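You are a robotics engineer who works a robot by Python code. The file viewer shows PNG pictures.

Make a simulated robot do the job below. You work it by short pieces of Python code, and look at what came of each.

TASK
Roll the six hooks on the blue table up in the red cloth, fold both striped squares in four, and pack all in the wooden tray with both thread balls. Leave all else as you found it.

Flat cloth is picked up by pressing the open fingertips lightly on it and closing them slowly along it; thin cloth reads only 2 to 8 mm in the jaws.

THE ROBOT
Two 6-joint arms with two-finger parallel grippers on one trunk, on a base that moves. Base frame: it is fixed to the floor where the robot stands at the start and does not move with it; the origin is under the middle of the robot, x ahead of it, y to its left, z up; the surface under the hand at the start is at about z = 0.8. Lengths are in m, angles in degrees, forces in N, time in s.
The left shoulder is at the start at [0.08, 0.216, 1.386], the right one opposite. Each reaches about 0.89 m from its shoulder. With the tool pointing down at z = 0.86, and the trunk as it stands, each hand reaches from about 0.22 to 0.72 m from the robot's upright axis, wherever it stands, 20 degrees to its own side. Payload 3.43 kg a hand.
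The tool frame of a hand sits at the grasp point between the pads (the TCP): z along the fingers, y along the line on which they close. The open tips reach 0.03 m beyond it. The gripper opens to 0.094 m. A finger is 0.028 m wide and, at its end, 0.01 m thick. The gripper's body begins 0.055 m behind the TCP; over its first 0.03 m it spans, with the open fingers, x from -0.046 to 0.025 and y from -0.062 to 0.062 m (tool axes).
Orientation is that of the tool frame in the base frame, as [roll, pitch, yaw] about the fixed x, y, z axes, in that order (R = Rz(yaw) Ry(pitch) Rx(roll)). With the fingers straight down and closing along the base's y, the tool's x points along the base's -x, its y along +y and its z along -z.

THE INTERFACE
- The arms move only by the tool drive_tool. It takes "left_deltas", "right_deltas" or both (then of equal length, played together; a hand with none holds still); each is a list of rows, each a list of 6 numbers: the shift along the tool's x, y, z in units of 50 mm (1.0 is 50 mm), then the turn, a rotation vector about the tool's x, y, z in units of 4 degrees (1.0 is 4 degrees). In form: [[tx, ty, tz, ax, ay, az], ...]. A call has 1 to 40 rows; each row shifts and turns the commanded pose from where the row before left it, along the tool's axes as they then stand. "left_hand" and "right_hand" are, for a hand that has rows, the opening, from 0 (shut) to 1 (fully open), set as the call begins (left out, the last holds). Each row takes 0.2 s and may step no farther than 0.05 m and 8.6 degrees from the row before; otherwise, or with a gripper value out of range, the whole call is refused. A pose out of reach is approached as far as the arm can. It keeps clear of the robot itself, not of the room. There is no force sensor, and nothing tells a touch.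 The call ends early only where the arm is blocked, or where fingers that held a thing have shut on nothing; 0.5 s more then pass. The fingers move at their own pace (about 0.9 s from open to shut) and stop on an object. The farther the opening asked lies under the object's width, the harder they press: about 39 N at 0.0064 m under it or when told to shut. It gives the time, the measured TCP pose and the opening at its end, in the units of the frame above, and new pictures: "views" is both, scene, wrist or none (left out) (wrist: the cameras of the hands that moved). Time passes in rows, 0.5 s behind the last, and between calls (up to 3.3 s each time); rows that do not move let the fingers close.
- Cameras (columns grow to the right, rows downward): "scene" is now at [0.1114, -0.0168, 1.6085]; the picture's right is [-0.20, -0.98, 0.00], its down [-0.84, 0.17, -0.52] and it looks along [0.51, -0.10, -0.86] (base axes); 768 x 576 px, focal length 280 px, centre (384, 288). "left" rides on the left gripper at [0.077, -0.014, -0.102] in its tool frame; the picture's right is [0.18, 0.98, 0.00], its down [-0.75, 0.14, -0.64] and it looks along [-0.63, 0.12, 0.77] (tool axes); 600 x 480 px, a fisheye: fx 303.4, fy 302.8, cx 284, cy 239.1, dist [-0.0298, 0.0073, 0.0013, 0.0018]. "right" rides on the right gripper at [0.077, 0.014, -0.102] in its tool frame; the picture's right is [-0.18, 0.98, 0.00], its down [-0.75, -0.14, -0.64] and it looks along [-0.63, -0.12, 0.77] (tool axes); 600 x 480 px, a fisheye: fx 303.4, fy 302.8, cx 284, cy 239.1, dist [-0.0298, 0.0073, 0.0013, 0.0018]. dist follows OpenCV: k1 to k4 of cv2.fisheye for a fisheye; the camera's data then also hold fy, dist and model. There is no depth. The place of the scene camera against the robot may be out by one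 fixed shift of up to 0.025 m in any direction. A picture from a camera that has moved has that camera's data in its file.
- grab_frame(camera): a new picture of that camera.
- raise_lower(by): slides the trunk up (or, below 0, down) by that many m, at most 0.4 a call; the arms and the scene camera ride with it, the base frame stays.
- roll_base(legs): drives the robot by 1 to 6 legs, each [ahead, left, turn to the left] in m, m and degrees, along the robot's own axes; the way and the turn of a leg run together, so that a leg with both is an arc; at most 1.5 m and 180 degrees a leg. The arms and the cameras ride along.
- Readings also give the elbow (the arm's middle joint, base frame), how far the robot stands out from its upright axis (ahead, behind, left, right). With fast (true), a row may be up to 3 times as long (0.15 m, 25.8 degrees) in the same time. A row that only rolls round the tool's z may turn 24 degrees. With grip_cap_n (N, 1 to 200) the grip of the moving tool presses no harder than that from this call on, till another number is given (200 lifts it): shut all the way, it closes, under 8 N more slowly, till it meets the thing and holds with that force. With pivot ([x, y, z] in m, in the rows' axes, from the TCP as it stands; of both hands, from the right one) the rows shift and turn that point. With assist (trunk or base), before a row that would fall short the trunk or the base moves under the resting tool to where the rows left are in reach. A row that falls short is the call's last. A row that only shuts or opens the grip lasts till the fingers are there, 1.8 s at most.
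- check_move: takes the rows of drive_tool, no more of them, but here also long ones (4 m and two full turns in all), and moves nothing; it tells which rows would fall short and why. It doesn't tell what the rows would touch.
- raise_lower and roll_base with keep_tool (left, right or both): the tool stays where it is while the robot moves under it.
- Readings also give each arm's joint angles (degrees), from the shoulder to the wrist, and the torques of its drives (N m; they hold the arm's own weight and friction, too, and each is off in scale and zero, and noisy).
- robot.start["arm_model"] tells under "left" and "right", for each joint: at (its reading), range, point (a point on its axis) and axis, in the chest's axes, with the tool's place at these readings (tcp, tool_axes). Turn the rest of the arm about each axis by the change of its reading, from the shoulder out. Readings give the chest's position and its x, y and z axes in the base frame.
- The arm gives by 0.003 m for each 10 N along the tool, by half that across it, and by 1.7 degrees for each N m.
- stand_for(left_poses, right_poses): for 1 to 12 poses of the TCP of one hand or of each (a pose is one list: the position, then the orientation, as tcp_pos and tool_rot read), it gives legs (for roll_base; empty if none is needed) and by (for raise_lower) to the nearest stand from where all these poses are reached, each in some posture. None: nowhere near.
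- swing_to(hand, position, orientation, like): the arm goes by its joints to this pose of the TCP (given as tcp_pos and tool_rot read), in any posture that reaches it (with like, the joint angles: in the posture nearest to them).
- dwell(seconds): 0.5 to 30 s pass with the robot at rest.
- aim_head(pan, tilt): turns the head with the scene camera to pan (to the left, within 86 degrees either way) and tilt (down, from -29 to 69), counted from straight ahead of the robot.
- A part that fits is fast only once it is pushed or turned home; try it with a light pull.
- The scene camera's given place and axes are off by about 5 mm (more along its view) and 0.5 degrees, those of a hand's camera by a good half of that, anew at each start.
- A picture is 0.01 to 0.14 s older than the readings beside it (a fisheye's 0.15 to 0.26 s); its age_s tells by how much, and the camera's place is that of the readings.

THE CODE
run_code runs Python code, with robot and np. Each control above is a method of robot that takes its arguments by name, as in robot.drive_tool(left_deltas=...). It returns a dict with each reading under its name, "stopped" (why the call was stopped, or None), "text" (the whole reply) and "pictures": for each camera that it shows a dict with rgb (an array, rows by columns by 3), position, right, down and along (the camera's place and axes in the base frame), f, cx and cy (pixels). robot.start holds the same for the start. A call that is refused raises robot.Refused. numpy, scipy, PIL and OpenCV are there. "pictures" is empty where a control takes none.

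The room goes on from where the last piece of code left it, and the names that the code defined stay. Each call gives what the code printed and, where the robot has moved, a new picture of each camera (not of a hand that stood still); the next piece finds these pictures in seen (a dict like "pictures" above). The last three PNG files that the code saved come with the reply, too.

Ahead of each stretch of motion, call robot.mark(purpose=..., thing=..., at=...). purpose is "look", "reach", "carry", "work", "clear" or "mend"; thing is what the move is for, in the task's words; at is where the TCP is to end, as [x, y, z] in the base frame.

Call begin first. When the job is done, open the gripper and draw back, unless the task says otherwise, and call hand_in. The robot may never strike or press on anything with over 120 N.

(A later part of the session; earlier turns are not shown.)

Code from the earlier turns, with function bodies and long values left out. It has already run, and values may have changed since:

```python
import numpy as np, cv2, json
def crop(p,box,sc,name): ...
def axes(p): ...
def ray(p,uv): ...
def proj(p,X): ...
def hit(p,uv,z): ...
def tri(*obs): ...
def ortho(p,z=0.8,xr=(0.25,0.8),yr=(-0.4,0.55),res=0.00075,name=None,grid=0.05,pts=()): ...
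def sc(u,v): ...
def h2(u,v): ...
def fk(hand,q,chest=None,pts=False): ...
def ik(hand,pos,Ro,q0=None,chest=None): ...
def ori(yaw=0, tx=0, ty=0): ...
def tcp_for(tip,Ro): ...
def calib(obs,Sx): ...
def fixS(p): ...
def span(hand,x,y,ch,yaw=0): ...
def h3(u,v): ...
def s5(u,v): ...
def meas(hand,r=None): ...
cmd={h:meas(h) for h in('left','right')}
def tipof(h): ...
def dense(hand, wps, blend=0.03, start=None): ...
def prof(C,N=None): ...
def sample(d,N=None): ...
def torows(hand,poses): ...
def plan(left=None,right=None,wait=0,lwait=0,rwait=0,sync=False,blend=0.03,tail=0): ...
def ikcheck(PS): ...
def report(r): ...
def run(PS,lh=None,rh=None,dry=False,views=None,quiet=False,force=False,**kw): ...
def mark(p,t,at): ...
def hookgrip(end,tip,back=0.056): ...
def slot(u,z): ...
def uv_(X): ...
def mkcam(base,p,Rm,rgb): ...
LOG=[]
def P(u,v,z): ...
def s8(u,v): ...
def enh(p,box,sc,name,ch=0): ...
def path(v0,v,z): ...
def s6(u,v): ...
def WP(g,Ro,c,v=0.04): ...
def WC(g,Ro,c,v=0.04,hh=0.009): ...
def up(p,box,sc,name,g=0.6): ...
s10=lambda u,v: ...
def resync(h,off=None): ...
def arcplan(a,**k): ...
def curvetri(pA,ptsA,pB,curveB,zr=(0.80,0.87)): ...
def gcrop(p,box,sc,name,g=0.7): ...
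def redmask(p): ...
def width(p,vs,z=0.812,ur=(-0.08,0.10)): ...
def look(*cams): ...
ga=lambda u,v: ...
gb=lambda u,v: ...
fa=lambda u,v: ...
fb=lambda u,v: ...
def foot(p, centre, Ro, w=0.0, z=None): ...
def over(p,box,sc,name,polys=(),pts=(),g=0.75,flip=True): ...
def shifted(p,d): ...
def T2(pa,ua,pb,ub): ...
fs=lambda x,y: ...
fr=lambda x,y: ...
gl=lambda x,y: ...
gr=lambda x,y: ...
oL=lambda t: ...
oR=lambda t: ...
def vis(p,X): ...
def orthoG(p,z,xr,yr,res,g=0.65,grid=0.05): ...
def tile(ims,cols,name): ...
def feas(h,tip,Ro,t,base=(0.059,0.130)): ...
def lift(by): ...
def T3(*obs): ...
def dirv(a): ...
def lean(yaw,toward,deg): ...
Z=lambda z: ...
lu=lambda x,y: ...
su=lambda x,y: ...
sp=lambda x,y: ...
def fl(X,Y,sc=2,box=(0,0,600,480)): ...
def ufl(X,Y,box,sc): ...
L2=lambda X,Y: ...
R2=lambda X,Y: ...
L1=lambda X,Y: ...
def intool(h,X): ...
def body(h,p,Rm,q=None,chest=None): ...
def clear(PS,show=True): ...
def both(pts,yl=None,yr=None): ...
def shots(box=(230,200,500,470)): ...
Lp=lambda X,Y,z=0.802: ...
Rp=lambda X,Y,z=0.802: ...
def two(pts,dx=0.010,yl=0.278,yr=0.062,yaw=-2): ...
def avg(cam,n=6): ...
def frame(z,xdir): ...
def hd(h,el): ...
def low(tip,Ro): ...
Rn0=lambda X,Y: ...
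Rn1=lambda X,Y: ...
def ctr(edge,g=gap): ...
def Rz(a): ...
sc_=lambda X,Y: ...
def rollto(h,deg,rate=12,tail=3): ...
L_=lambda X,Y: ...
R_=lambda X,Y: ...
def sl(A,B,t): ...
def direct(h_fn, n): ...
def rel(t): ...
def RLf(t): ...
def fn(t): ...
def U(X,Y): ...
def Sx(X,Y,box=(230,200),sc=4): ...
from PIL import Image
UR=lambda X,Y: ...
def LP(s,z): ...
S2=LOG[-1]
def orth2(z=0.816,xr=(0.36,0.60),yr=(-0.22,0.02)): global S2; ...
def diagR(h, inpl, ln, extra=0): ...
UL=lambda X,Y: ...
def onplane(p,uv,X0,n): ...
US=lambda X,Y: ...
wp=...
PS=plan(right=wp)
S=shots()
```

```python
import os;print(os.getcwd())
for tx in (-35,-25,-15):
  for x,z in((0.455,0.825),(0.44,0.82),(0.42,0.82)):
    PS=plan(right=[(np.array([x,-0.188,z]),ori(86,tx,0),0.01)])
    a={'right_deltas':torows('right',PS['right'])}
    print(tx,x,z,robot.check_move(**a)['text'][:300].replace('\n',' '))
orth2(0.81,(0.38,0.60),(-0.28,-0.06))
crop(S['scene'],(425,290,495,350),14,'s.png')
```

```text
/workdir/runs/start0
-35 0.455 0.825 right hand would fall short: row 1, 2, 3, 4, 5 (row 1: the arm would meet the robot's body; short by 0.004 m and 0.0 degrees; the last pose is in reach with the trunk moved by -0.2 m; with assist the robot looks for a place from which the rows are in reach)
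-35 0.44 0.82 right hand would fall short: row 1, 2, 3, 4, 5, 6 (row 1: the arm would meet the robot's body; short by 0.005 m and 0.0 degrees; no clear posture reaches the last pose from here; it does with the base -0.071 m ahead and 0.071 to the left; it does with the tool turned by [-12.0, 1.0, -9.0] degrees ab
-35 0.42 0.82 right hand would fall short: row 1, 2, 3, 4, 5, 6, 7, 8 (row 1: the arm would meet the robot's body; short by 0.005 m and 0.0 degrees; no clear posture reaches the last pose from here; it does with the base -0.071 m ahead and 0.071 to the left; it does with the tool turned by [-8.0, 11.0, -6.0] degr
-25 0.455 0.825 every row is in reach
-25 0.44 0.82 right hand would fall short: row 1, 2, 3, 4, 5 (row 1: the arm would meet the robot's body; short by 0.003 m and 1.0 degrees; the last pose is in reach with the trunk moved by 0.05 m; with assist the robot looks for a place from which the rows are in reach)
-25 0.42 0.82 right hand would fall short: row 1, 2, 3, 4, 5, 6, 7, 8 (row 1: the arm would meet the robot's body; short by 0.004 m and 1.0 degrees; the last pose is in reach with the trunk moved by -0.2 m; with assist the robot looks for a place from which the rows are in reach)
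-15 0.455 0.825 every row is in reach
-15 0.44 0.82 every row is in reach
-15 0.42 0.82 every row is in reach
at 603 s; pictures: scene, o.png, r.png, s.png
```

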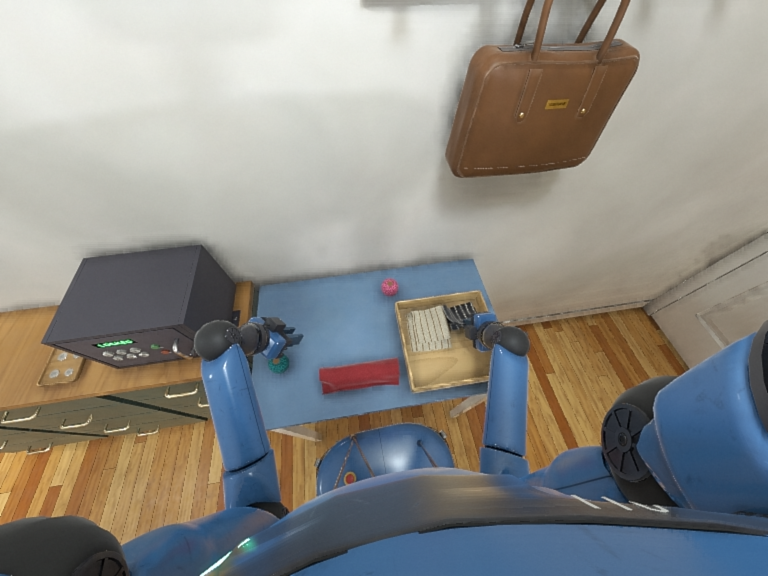

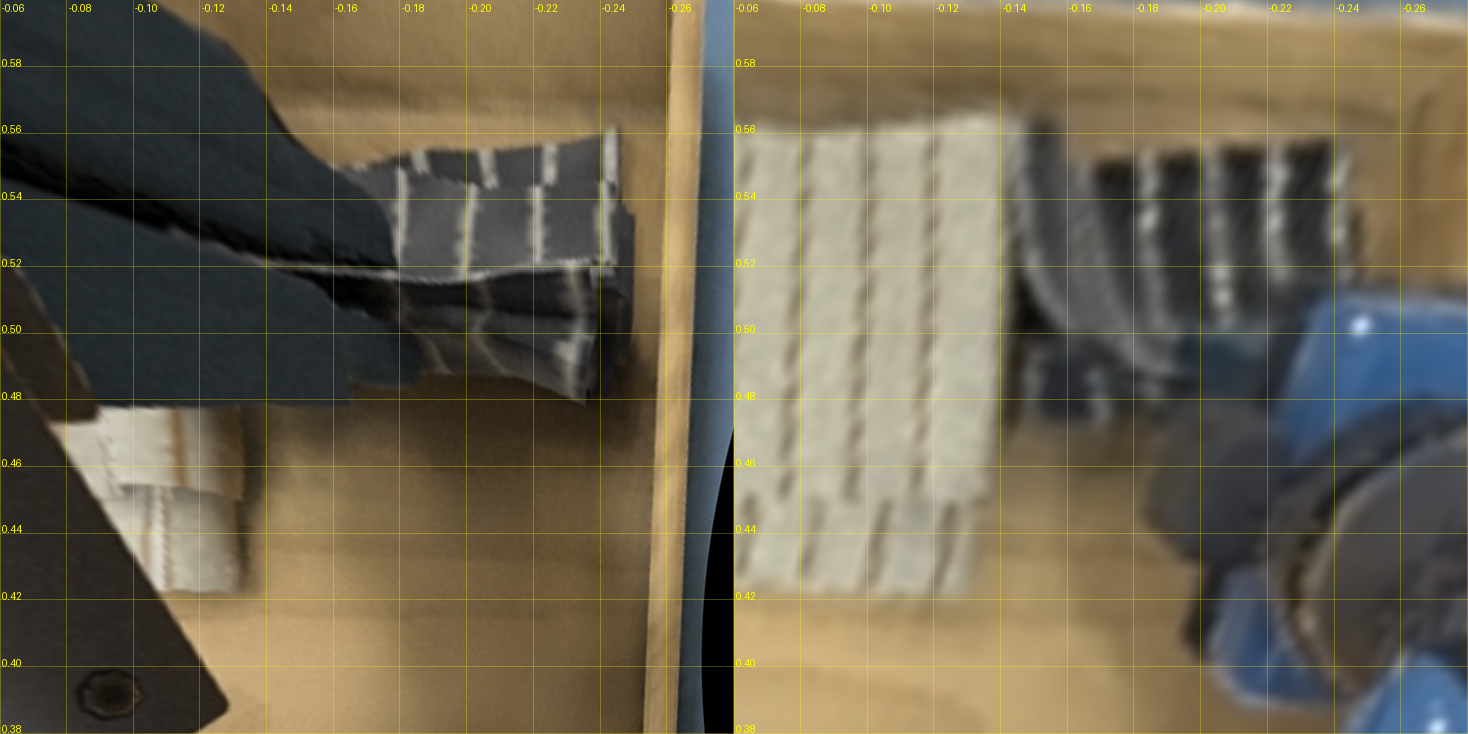

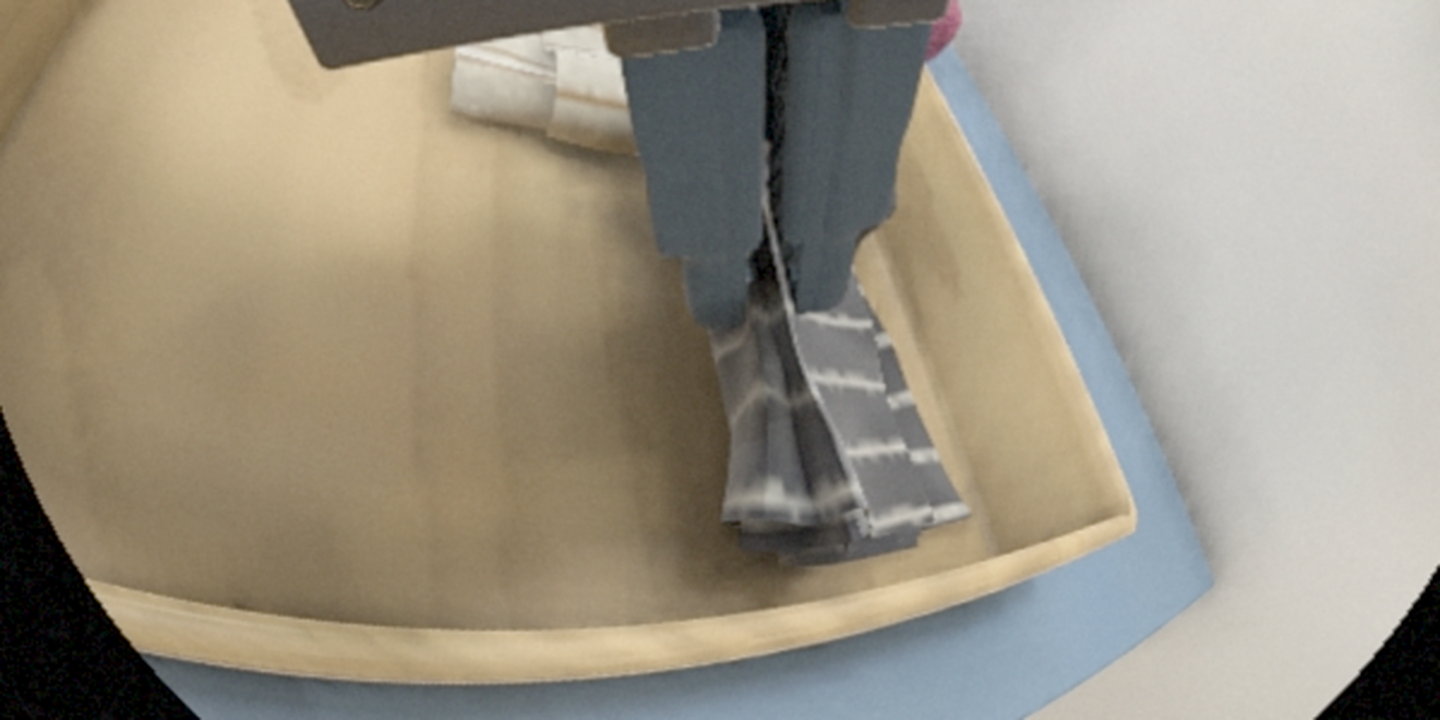

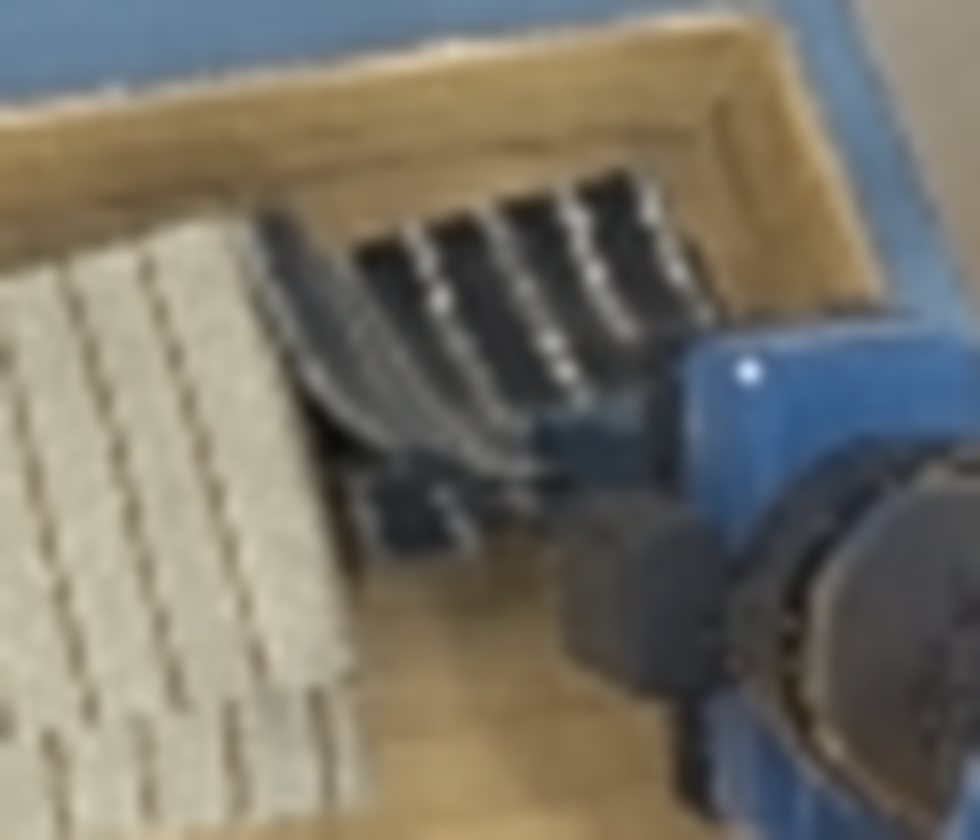

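```python
mark('carry','dark striped square',[0.44,-0.189,0.824])
PS=plan(right=[(np.array([0.44,-0.189,0.824]),ori(86,-17,0),0.008)])
run(PS,dry=True)
txt=robot.check_move(right_deltas=torows('right',PS['right']))['text']
if 'every row' in txt:
    run(PS)
    orth2(0.81,(0.38,0.60),(-0.28,-0.06))
    crop(S2['scene'],(425,290,495,350),14,'s.png')
```

```text
7 rows every row is in reach
7 rows
left tip [0.501 0.3   0.931] err mm [0.8 0.2 1.4] deg 0.3 w 0.0202 q [8.7, -8.6, 0.0, 121.9, 25.2, -95.9, -52.0]
right tip [ 0.44  -0.189  0.824] err mm [0.2 0.  0.1] deg 0.3 w 0.0076 q [24.1, -16.1, 0.0, 112.8, 7.1, -81.4, -110.1]
t 604.7 stopped None chest [0.0596, 0.13, 1.4074]
at 605 s; pictures: scene, right, o.png, r.png, s.png
```

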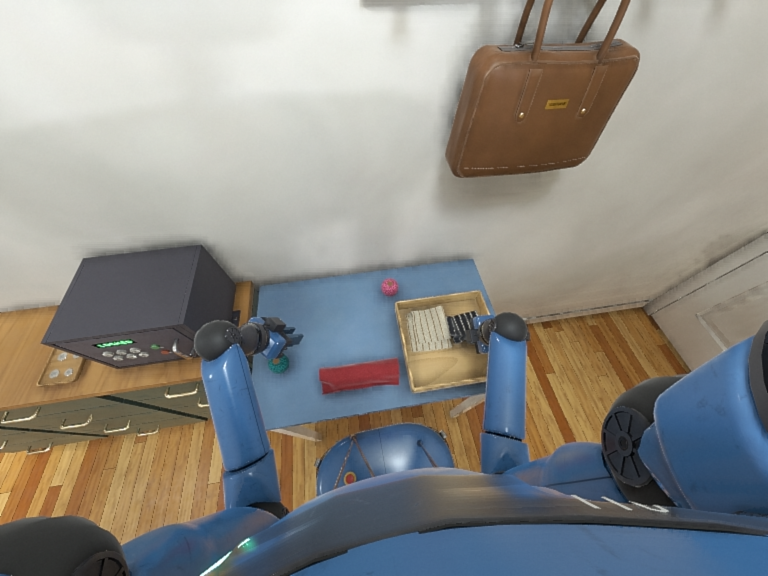

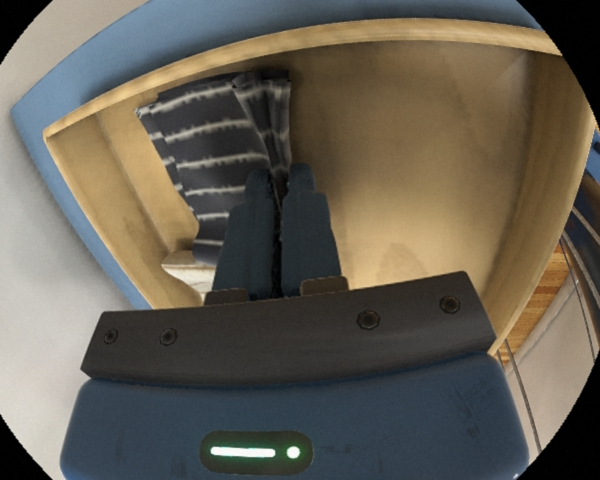

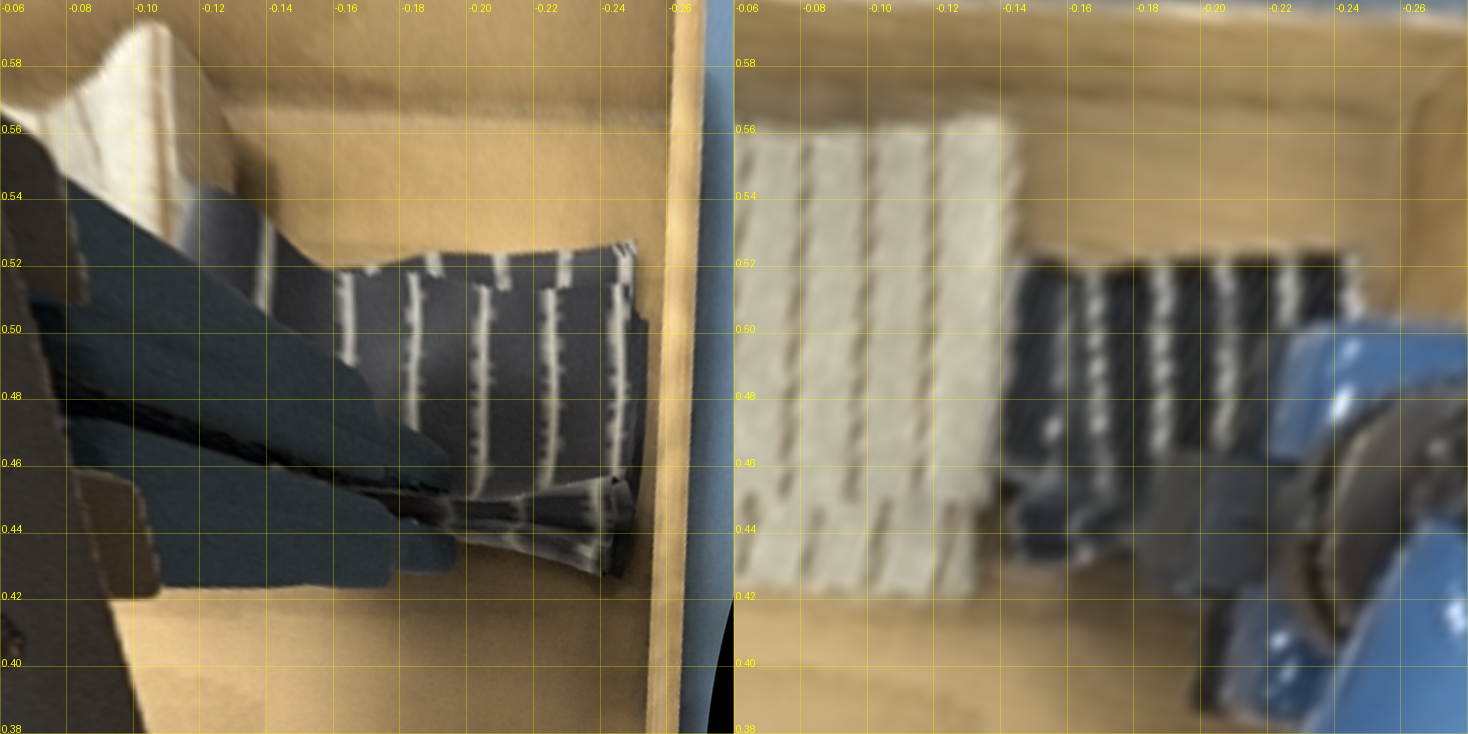

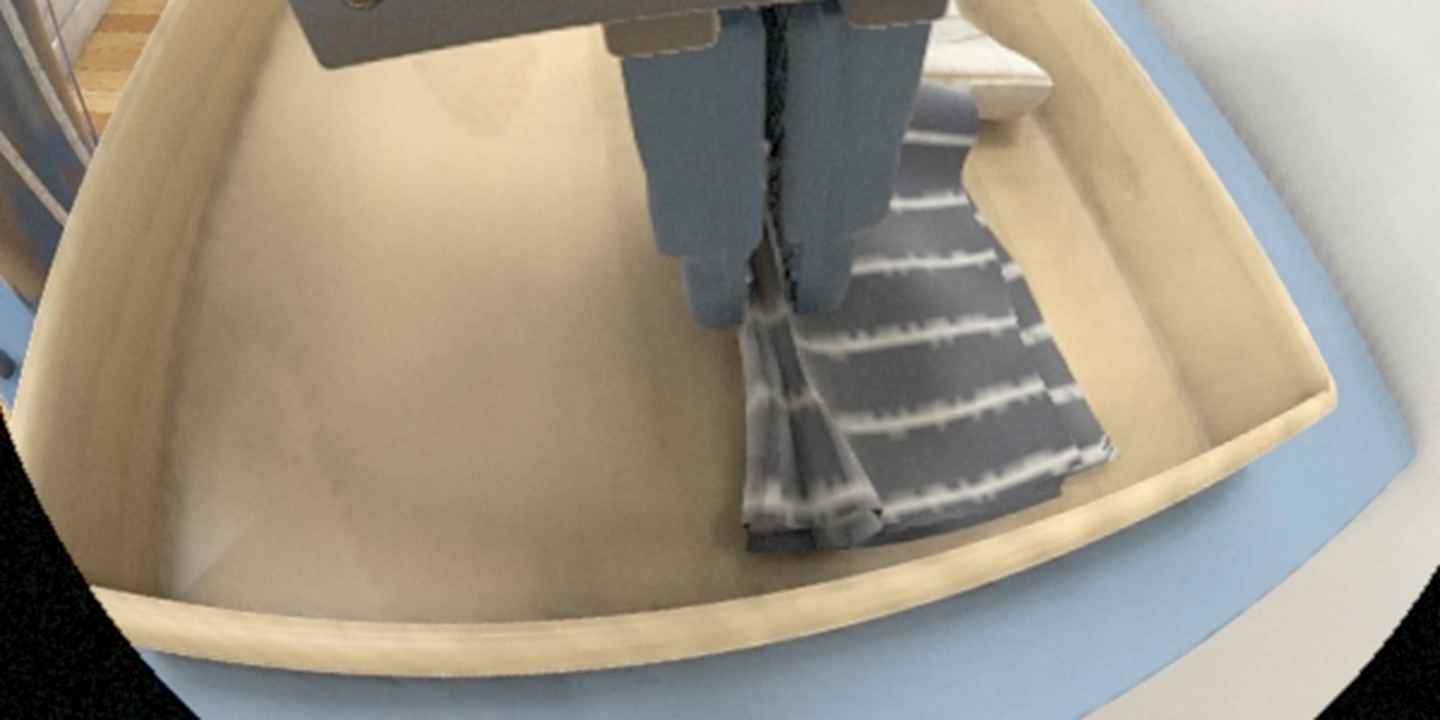

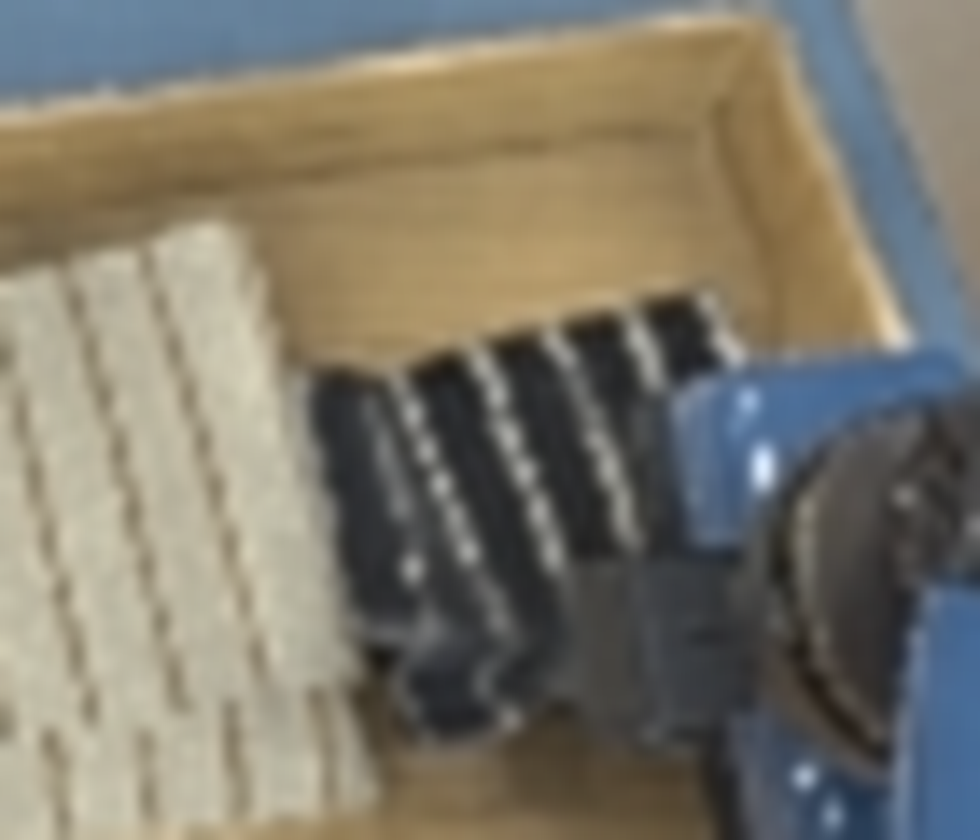

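```python
mark('clear','dark striped square',[0.42,-0.189,0.89])
PS=plan(right=[(np.array([0.413,-0.189,0.828]),ori(86,-14,0),0.008),(np.array([0.405,-0.189,0.86]),ori(86,-8,0),0.015),(np.array([0.425,-0.189,0.89]),ori(86,0,0),0.02)],wait=3)
txt=robot.check_move(right_deltas=torows('right',PS['right']))['text'];print(txt)
if 'every row' in txt:
    run(PS,rh=0.026)
    orth2(0.81,(0.38,0.60),(-0.28,-0.06))
    crop(S2['scene'],(425,290,495,350),14,'s.png')
```

```text
every row is in reach
12 rows
left tip [0.501 0.3   0.931] err mm [0.7 0.2 1.4] deg 0.3 w 0.0202 q [8.7, -8.6, 0.0, 121.9, 25.1, -95.9, -52.0]
right tip [ 0.425 -0.188  0.89 ] err mm [0.3 0.4 0. ] deg 0.5 w 0.0258 q [19.9, -6.4, 0.0, 117.9, 0.2, -111.9, -105.7]
t 608.0 stopped None chest [0.0594, 0.13, 1.4074]
at 608 s; pictures: scene, right, o.png, r.png, s.png
```

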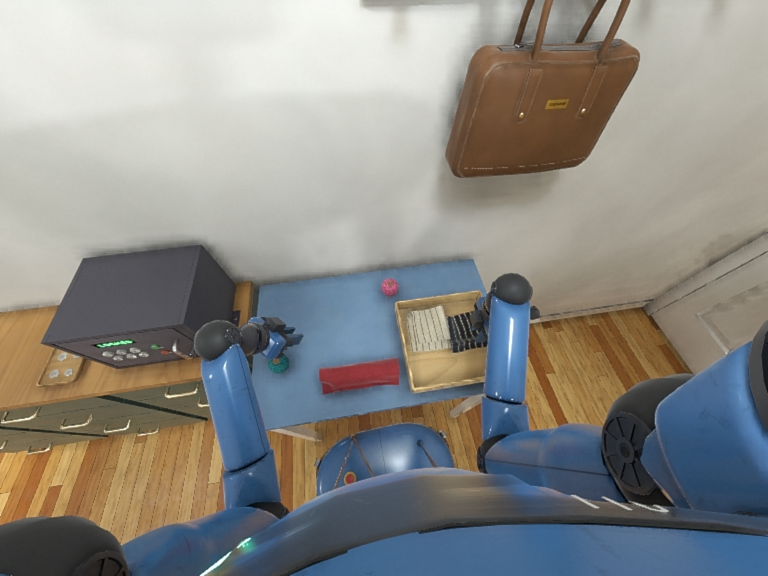

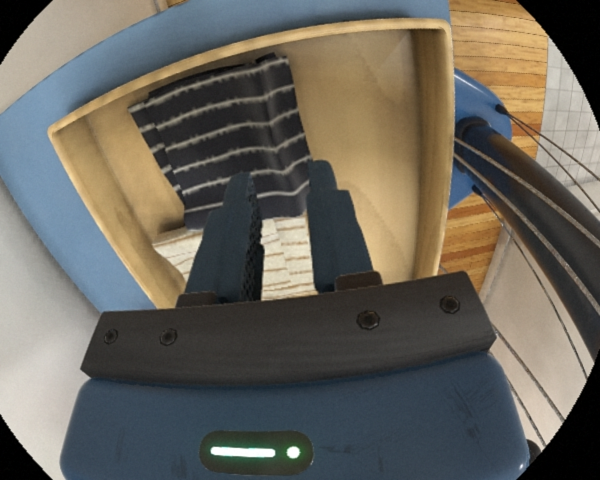

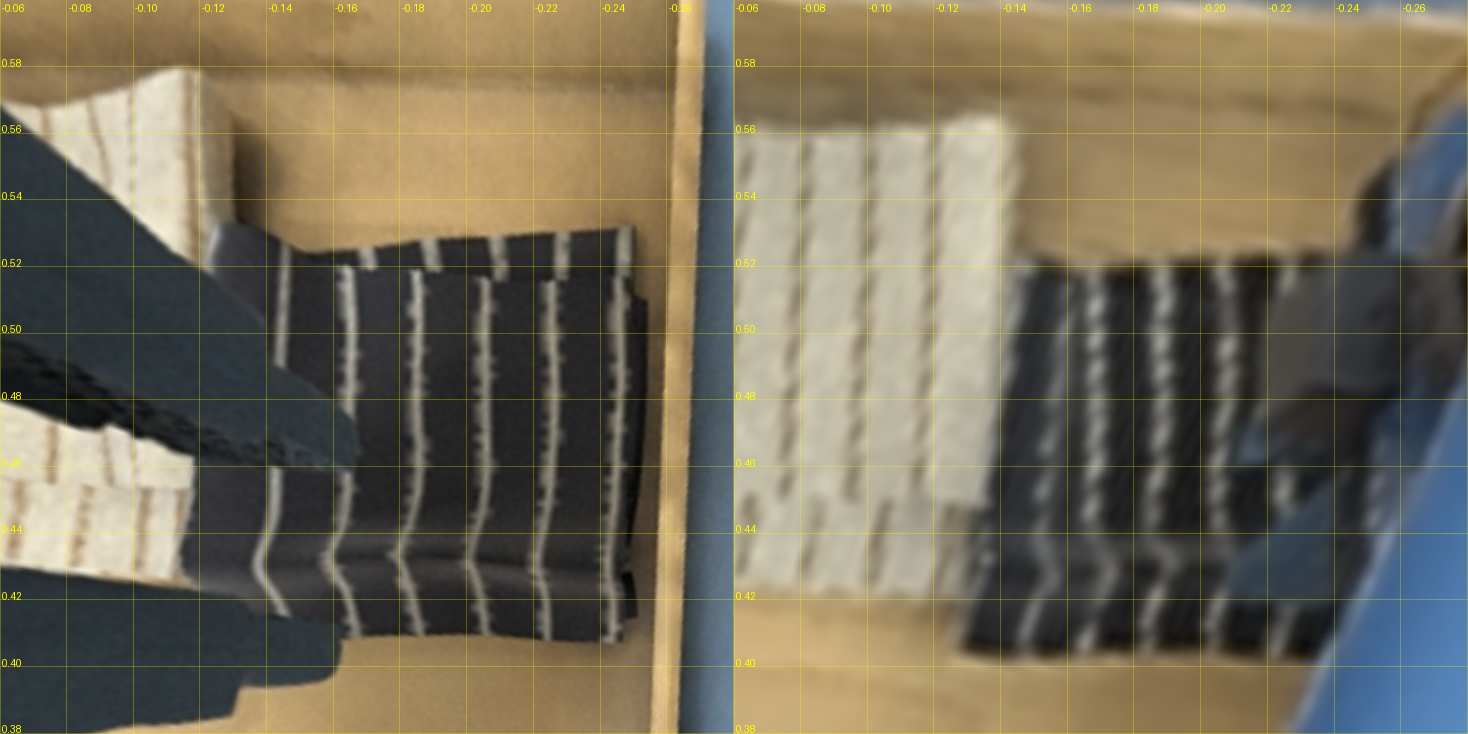

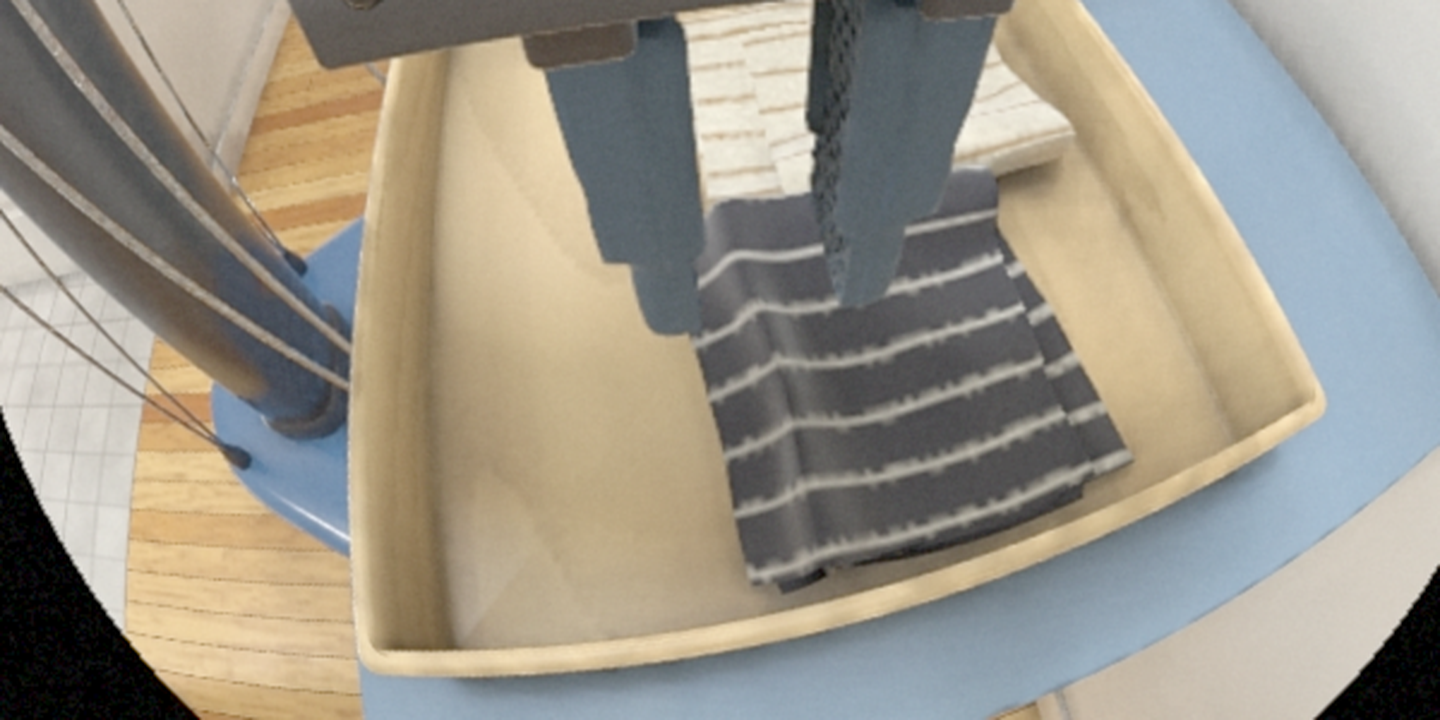

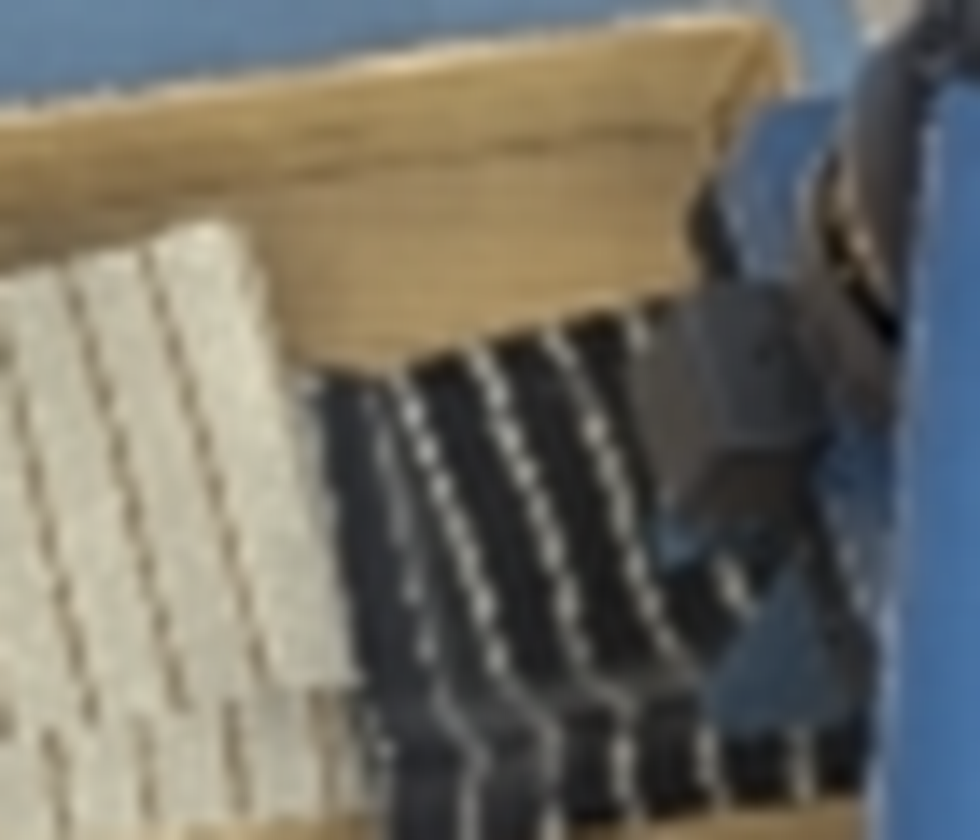

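```python
look('right');a=LOG[-1]['right']
ims=[a['rgb'].astype(float)]
for i in range(7): ims.append(robot.grab_frame(camera='right')['pictures']['right']['rgb'].astype(float))
m=np.mean(ims,0)
g=(np.clip(m/255*2.0,0,1)**0.8*255).astype(np.uint8)
Image.fromarray(g[35:165,115:305][::-1,::-1]).resize((1520,1040),Image.BICUBIC).save('z.png')
b=dict(a);b['rgb']=g
ortho(b,0.809,(0.39,0.56),(-0.27,-0.10),0.00018,'o.png',0.01)
```

```text
at 608 s; pictures: z.png, o.png
```

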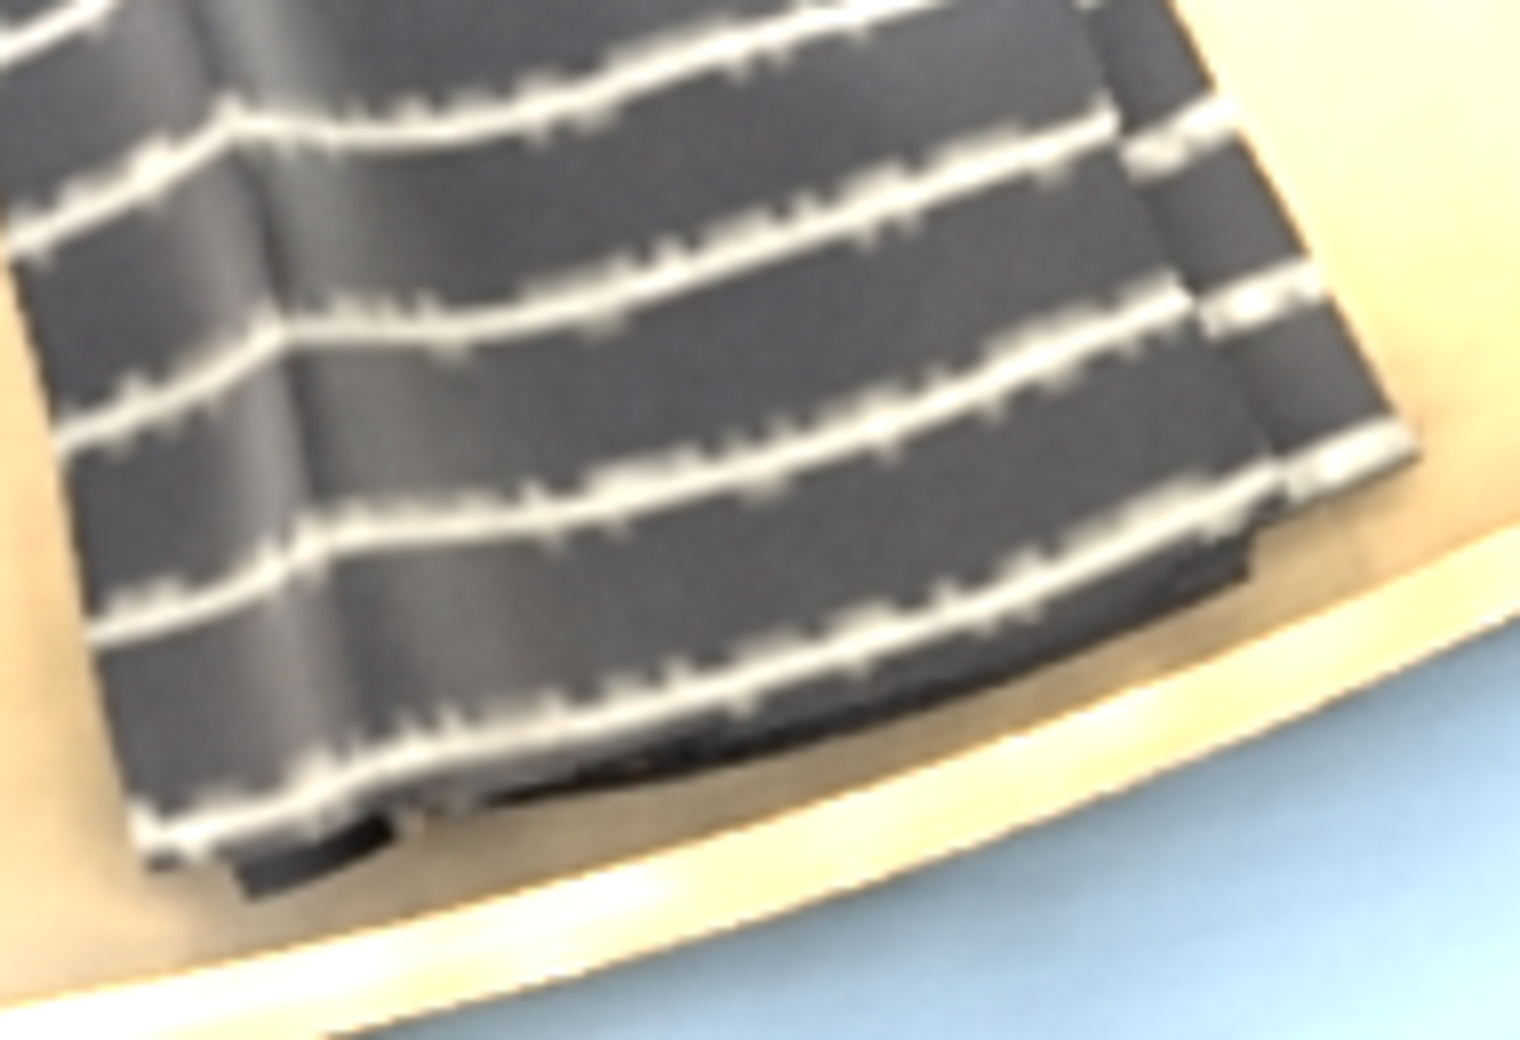

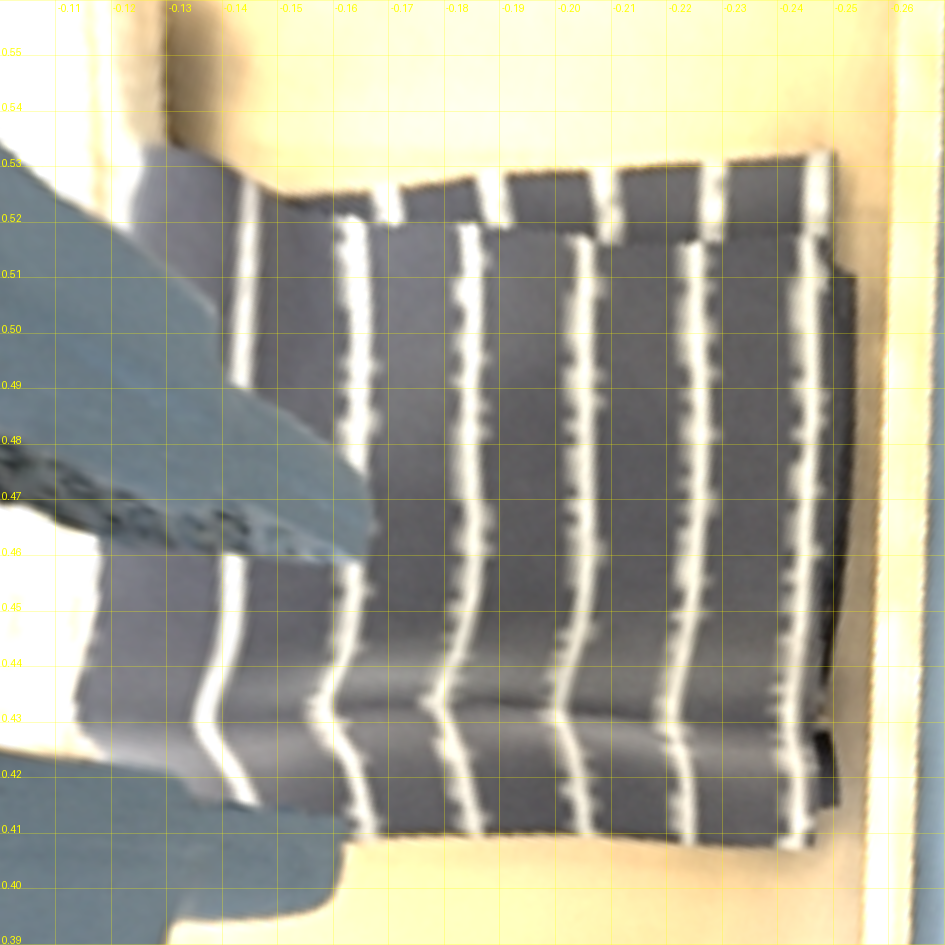

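```python
p0=robot.start['pictures']['scene']
try: q=fixS(p0)
except Exception as e: print(e); q=p0
ortho(q,0.802,(0.28,0.78),(-0.32,0.48),0.0006,'o.png',0.05)
print(len(LOG))
```

```text
171
at 608 s; pictures: o.png
```

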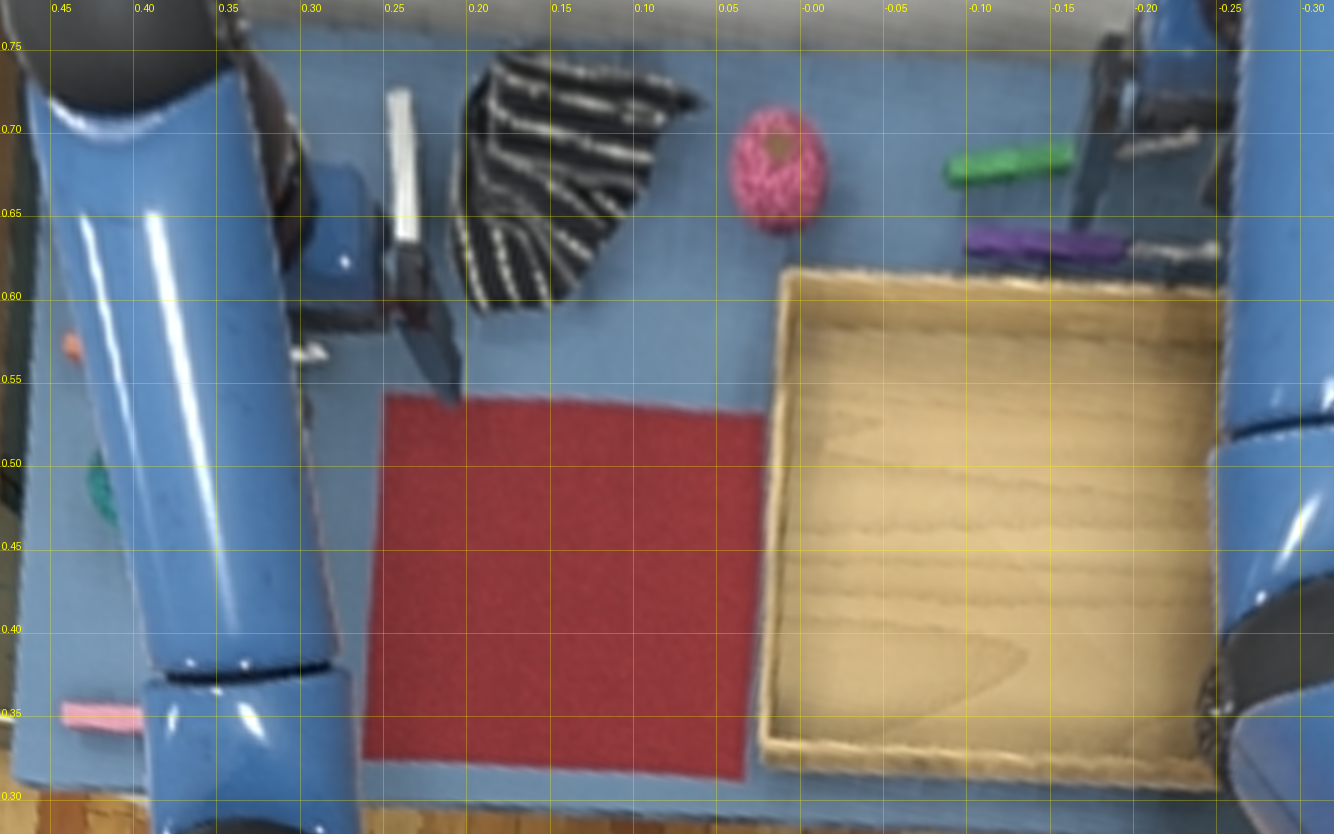

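```python
idx=[i for i,d in enumerate(LOG) if 'scene' in d]
print(len(idx))
from PIL import ImageDraw
sel=idx[-70:]
W=Image.new('RGB',(10*190,7*150))
for k,i in enumerate(sel):
    im=ortho(fixS(LOG[i]['scene']),0.805,(0.30,0.78),(-0.27,0.34),0.0032,None,1.0)
    im=im.resize((190,150));ImageDraw.Draw(im).text((2,135),str(i),fill=(255,255,0))
    W.paste(im,((k%10)*190,(k//10)*150))
W.save('m.png')
```

```text
126
at 608 s; pictures: m.png
```

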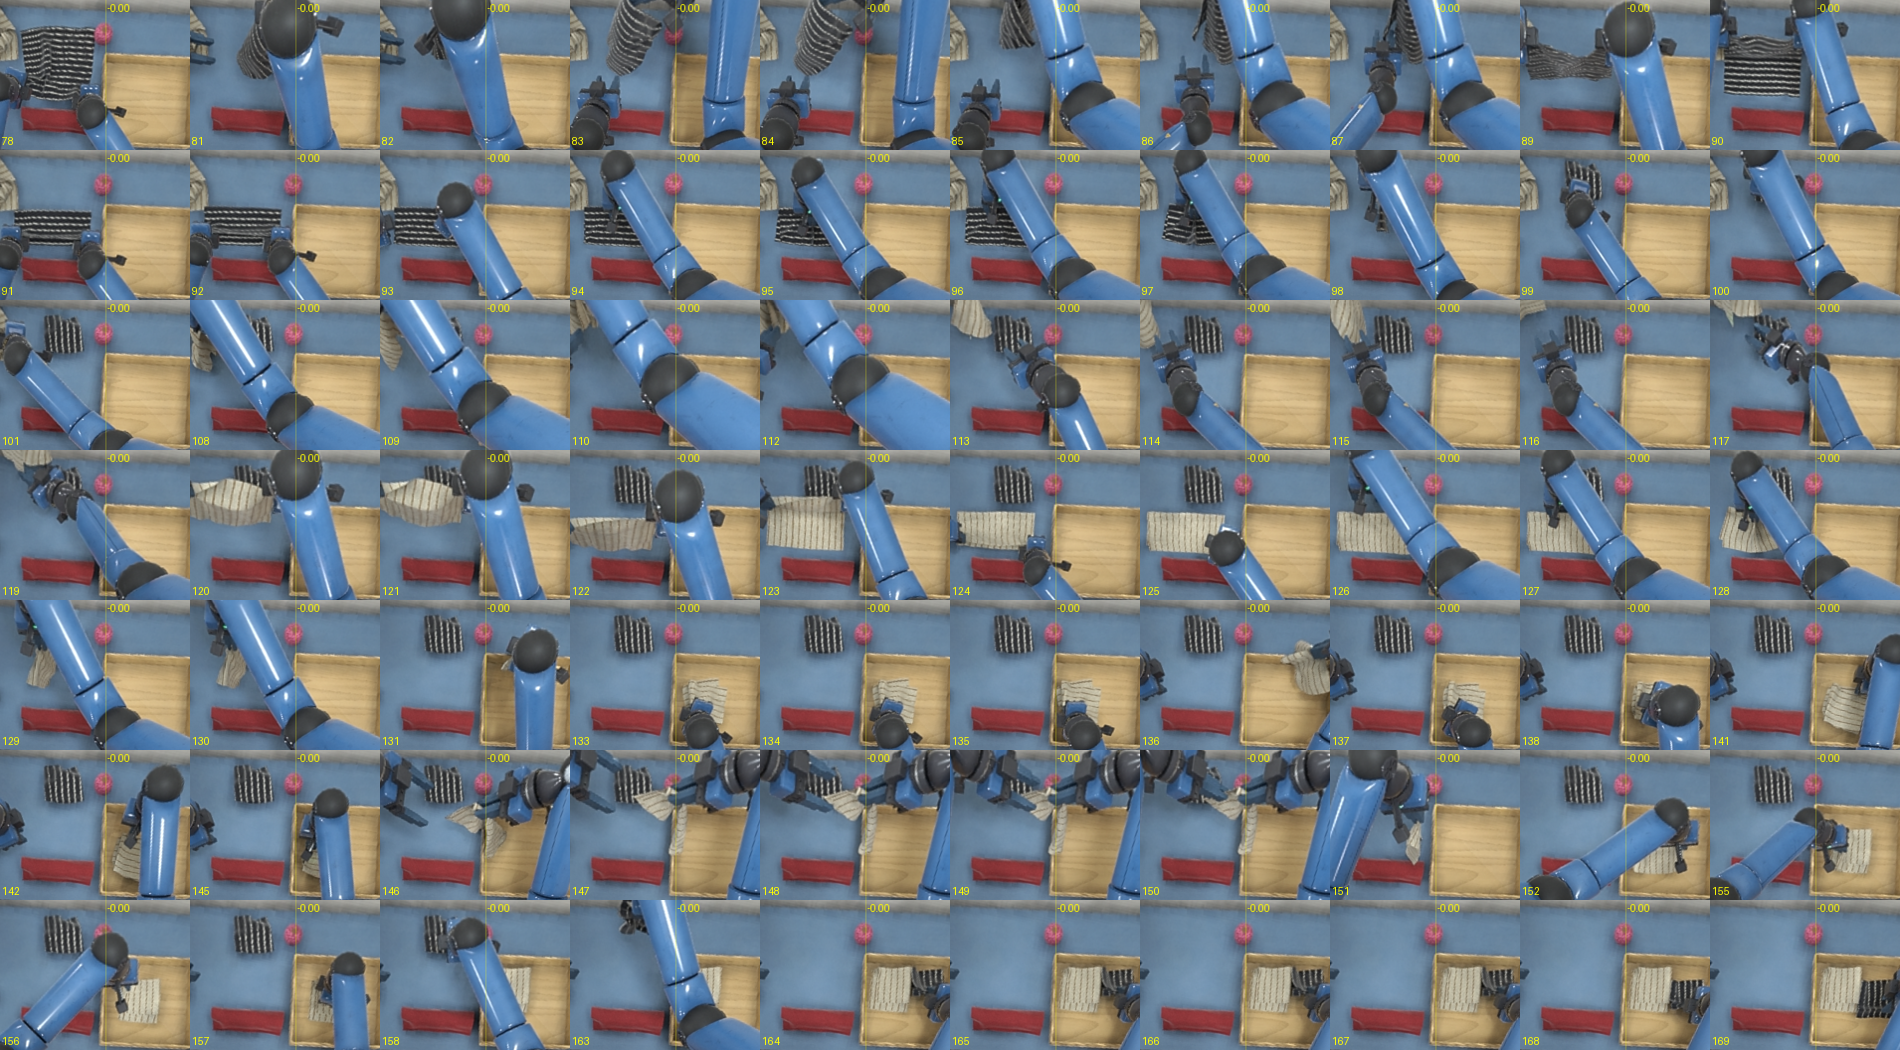

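```python
a=ortho(fixS(LOG[92]['scene']),0.804,(0.44,0.66),(0.0,0.34),0.0004,None,0.02)
b=ortho(fixS(LOG[157]['scene']),0.806,(0.54,0.76),(0.0,0.26),0.0004,None,0.02)
Image.fromarray(np.hstack([np.array(a),np.array(b)])).save('o.png')
```

```text
at 608 s; pictures: o.png
```

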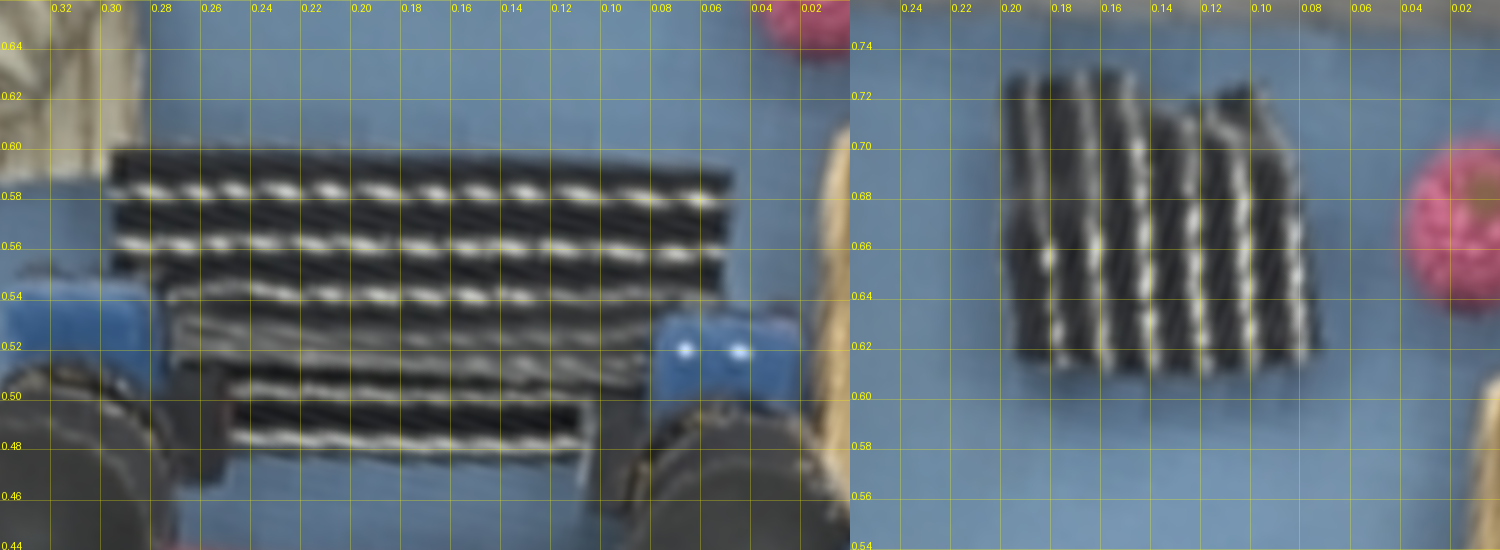

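```python
sel=[(i,k) for i,d in enumerate(LOG[:72]) for k in d if k!='scene']
print(len(sel))
sel=sel[::max(1,len(sel)//48)][:56]
W=Image.new('RGB',(7*280,8*160))
for n,(i,k) in enumerate(sel):
    im=Image.fromarray(LOG[i][k]['rgb'][:320,20:580][::-1,::-1]).resize((280,160))
    ImageDraw.Draw(im).text((2,145),f'{i} {k}',fill=(255,255,0))
    W.paste(im,((n%7)*280,(n//7)*160))
W.save('m.png')
```

```text
136
at 608 s; pictures: m.png
```

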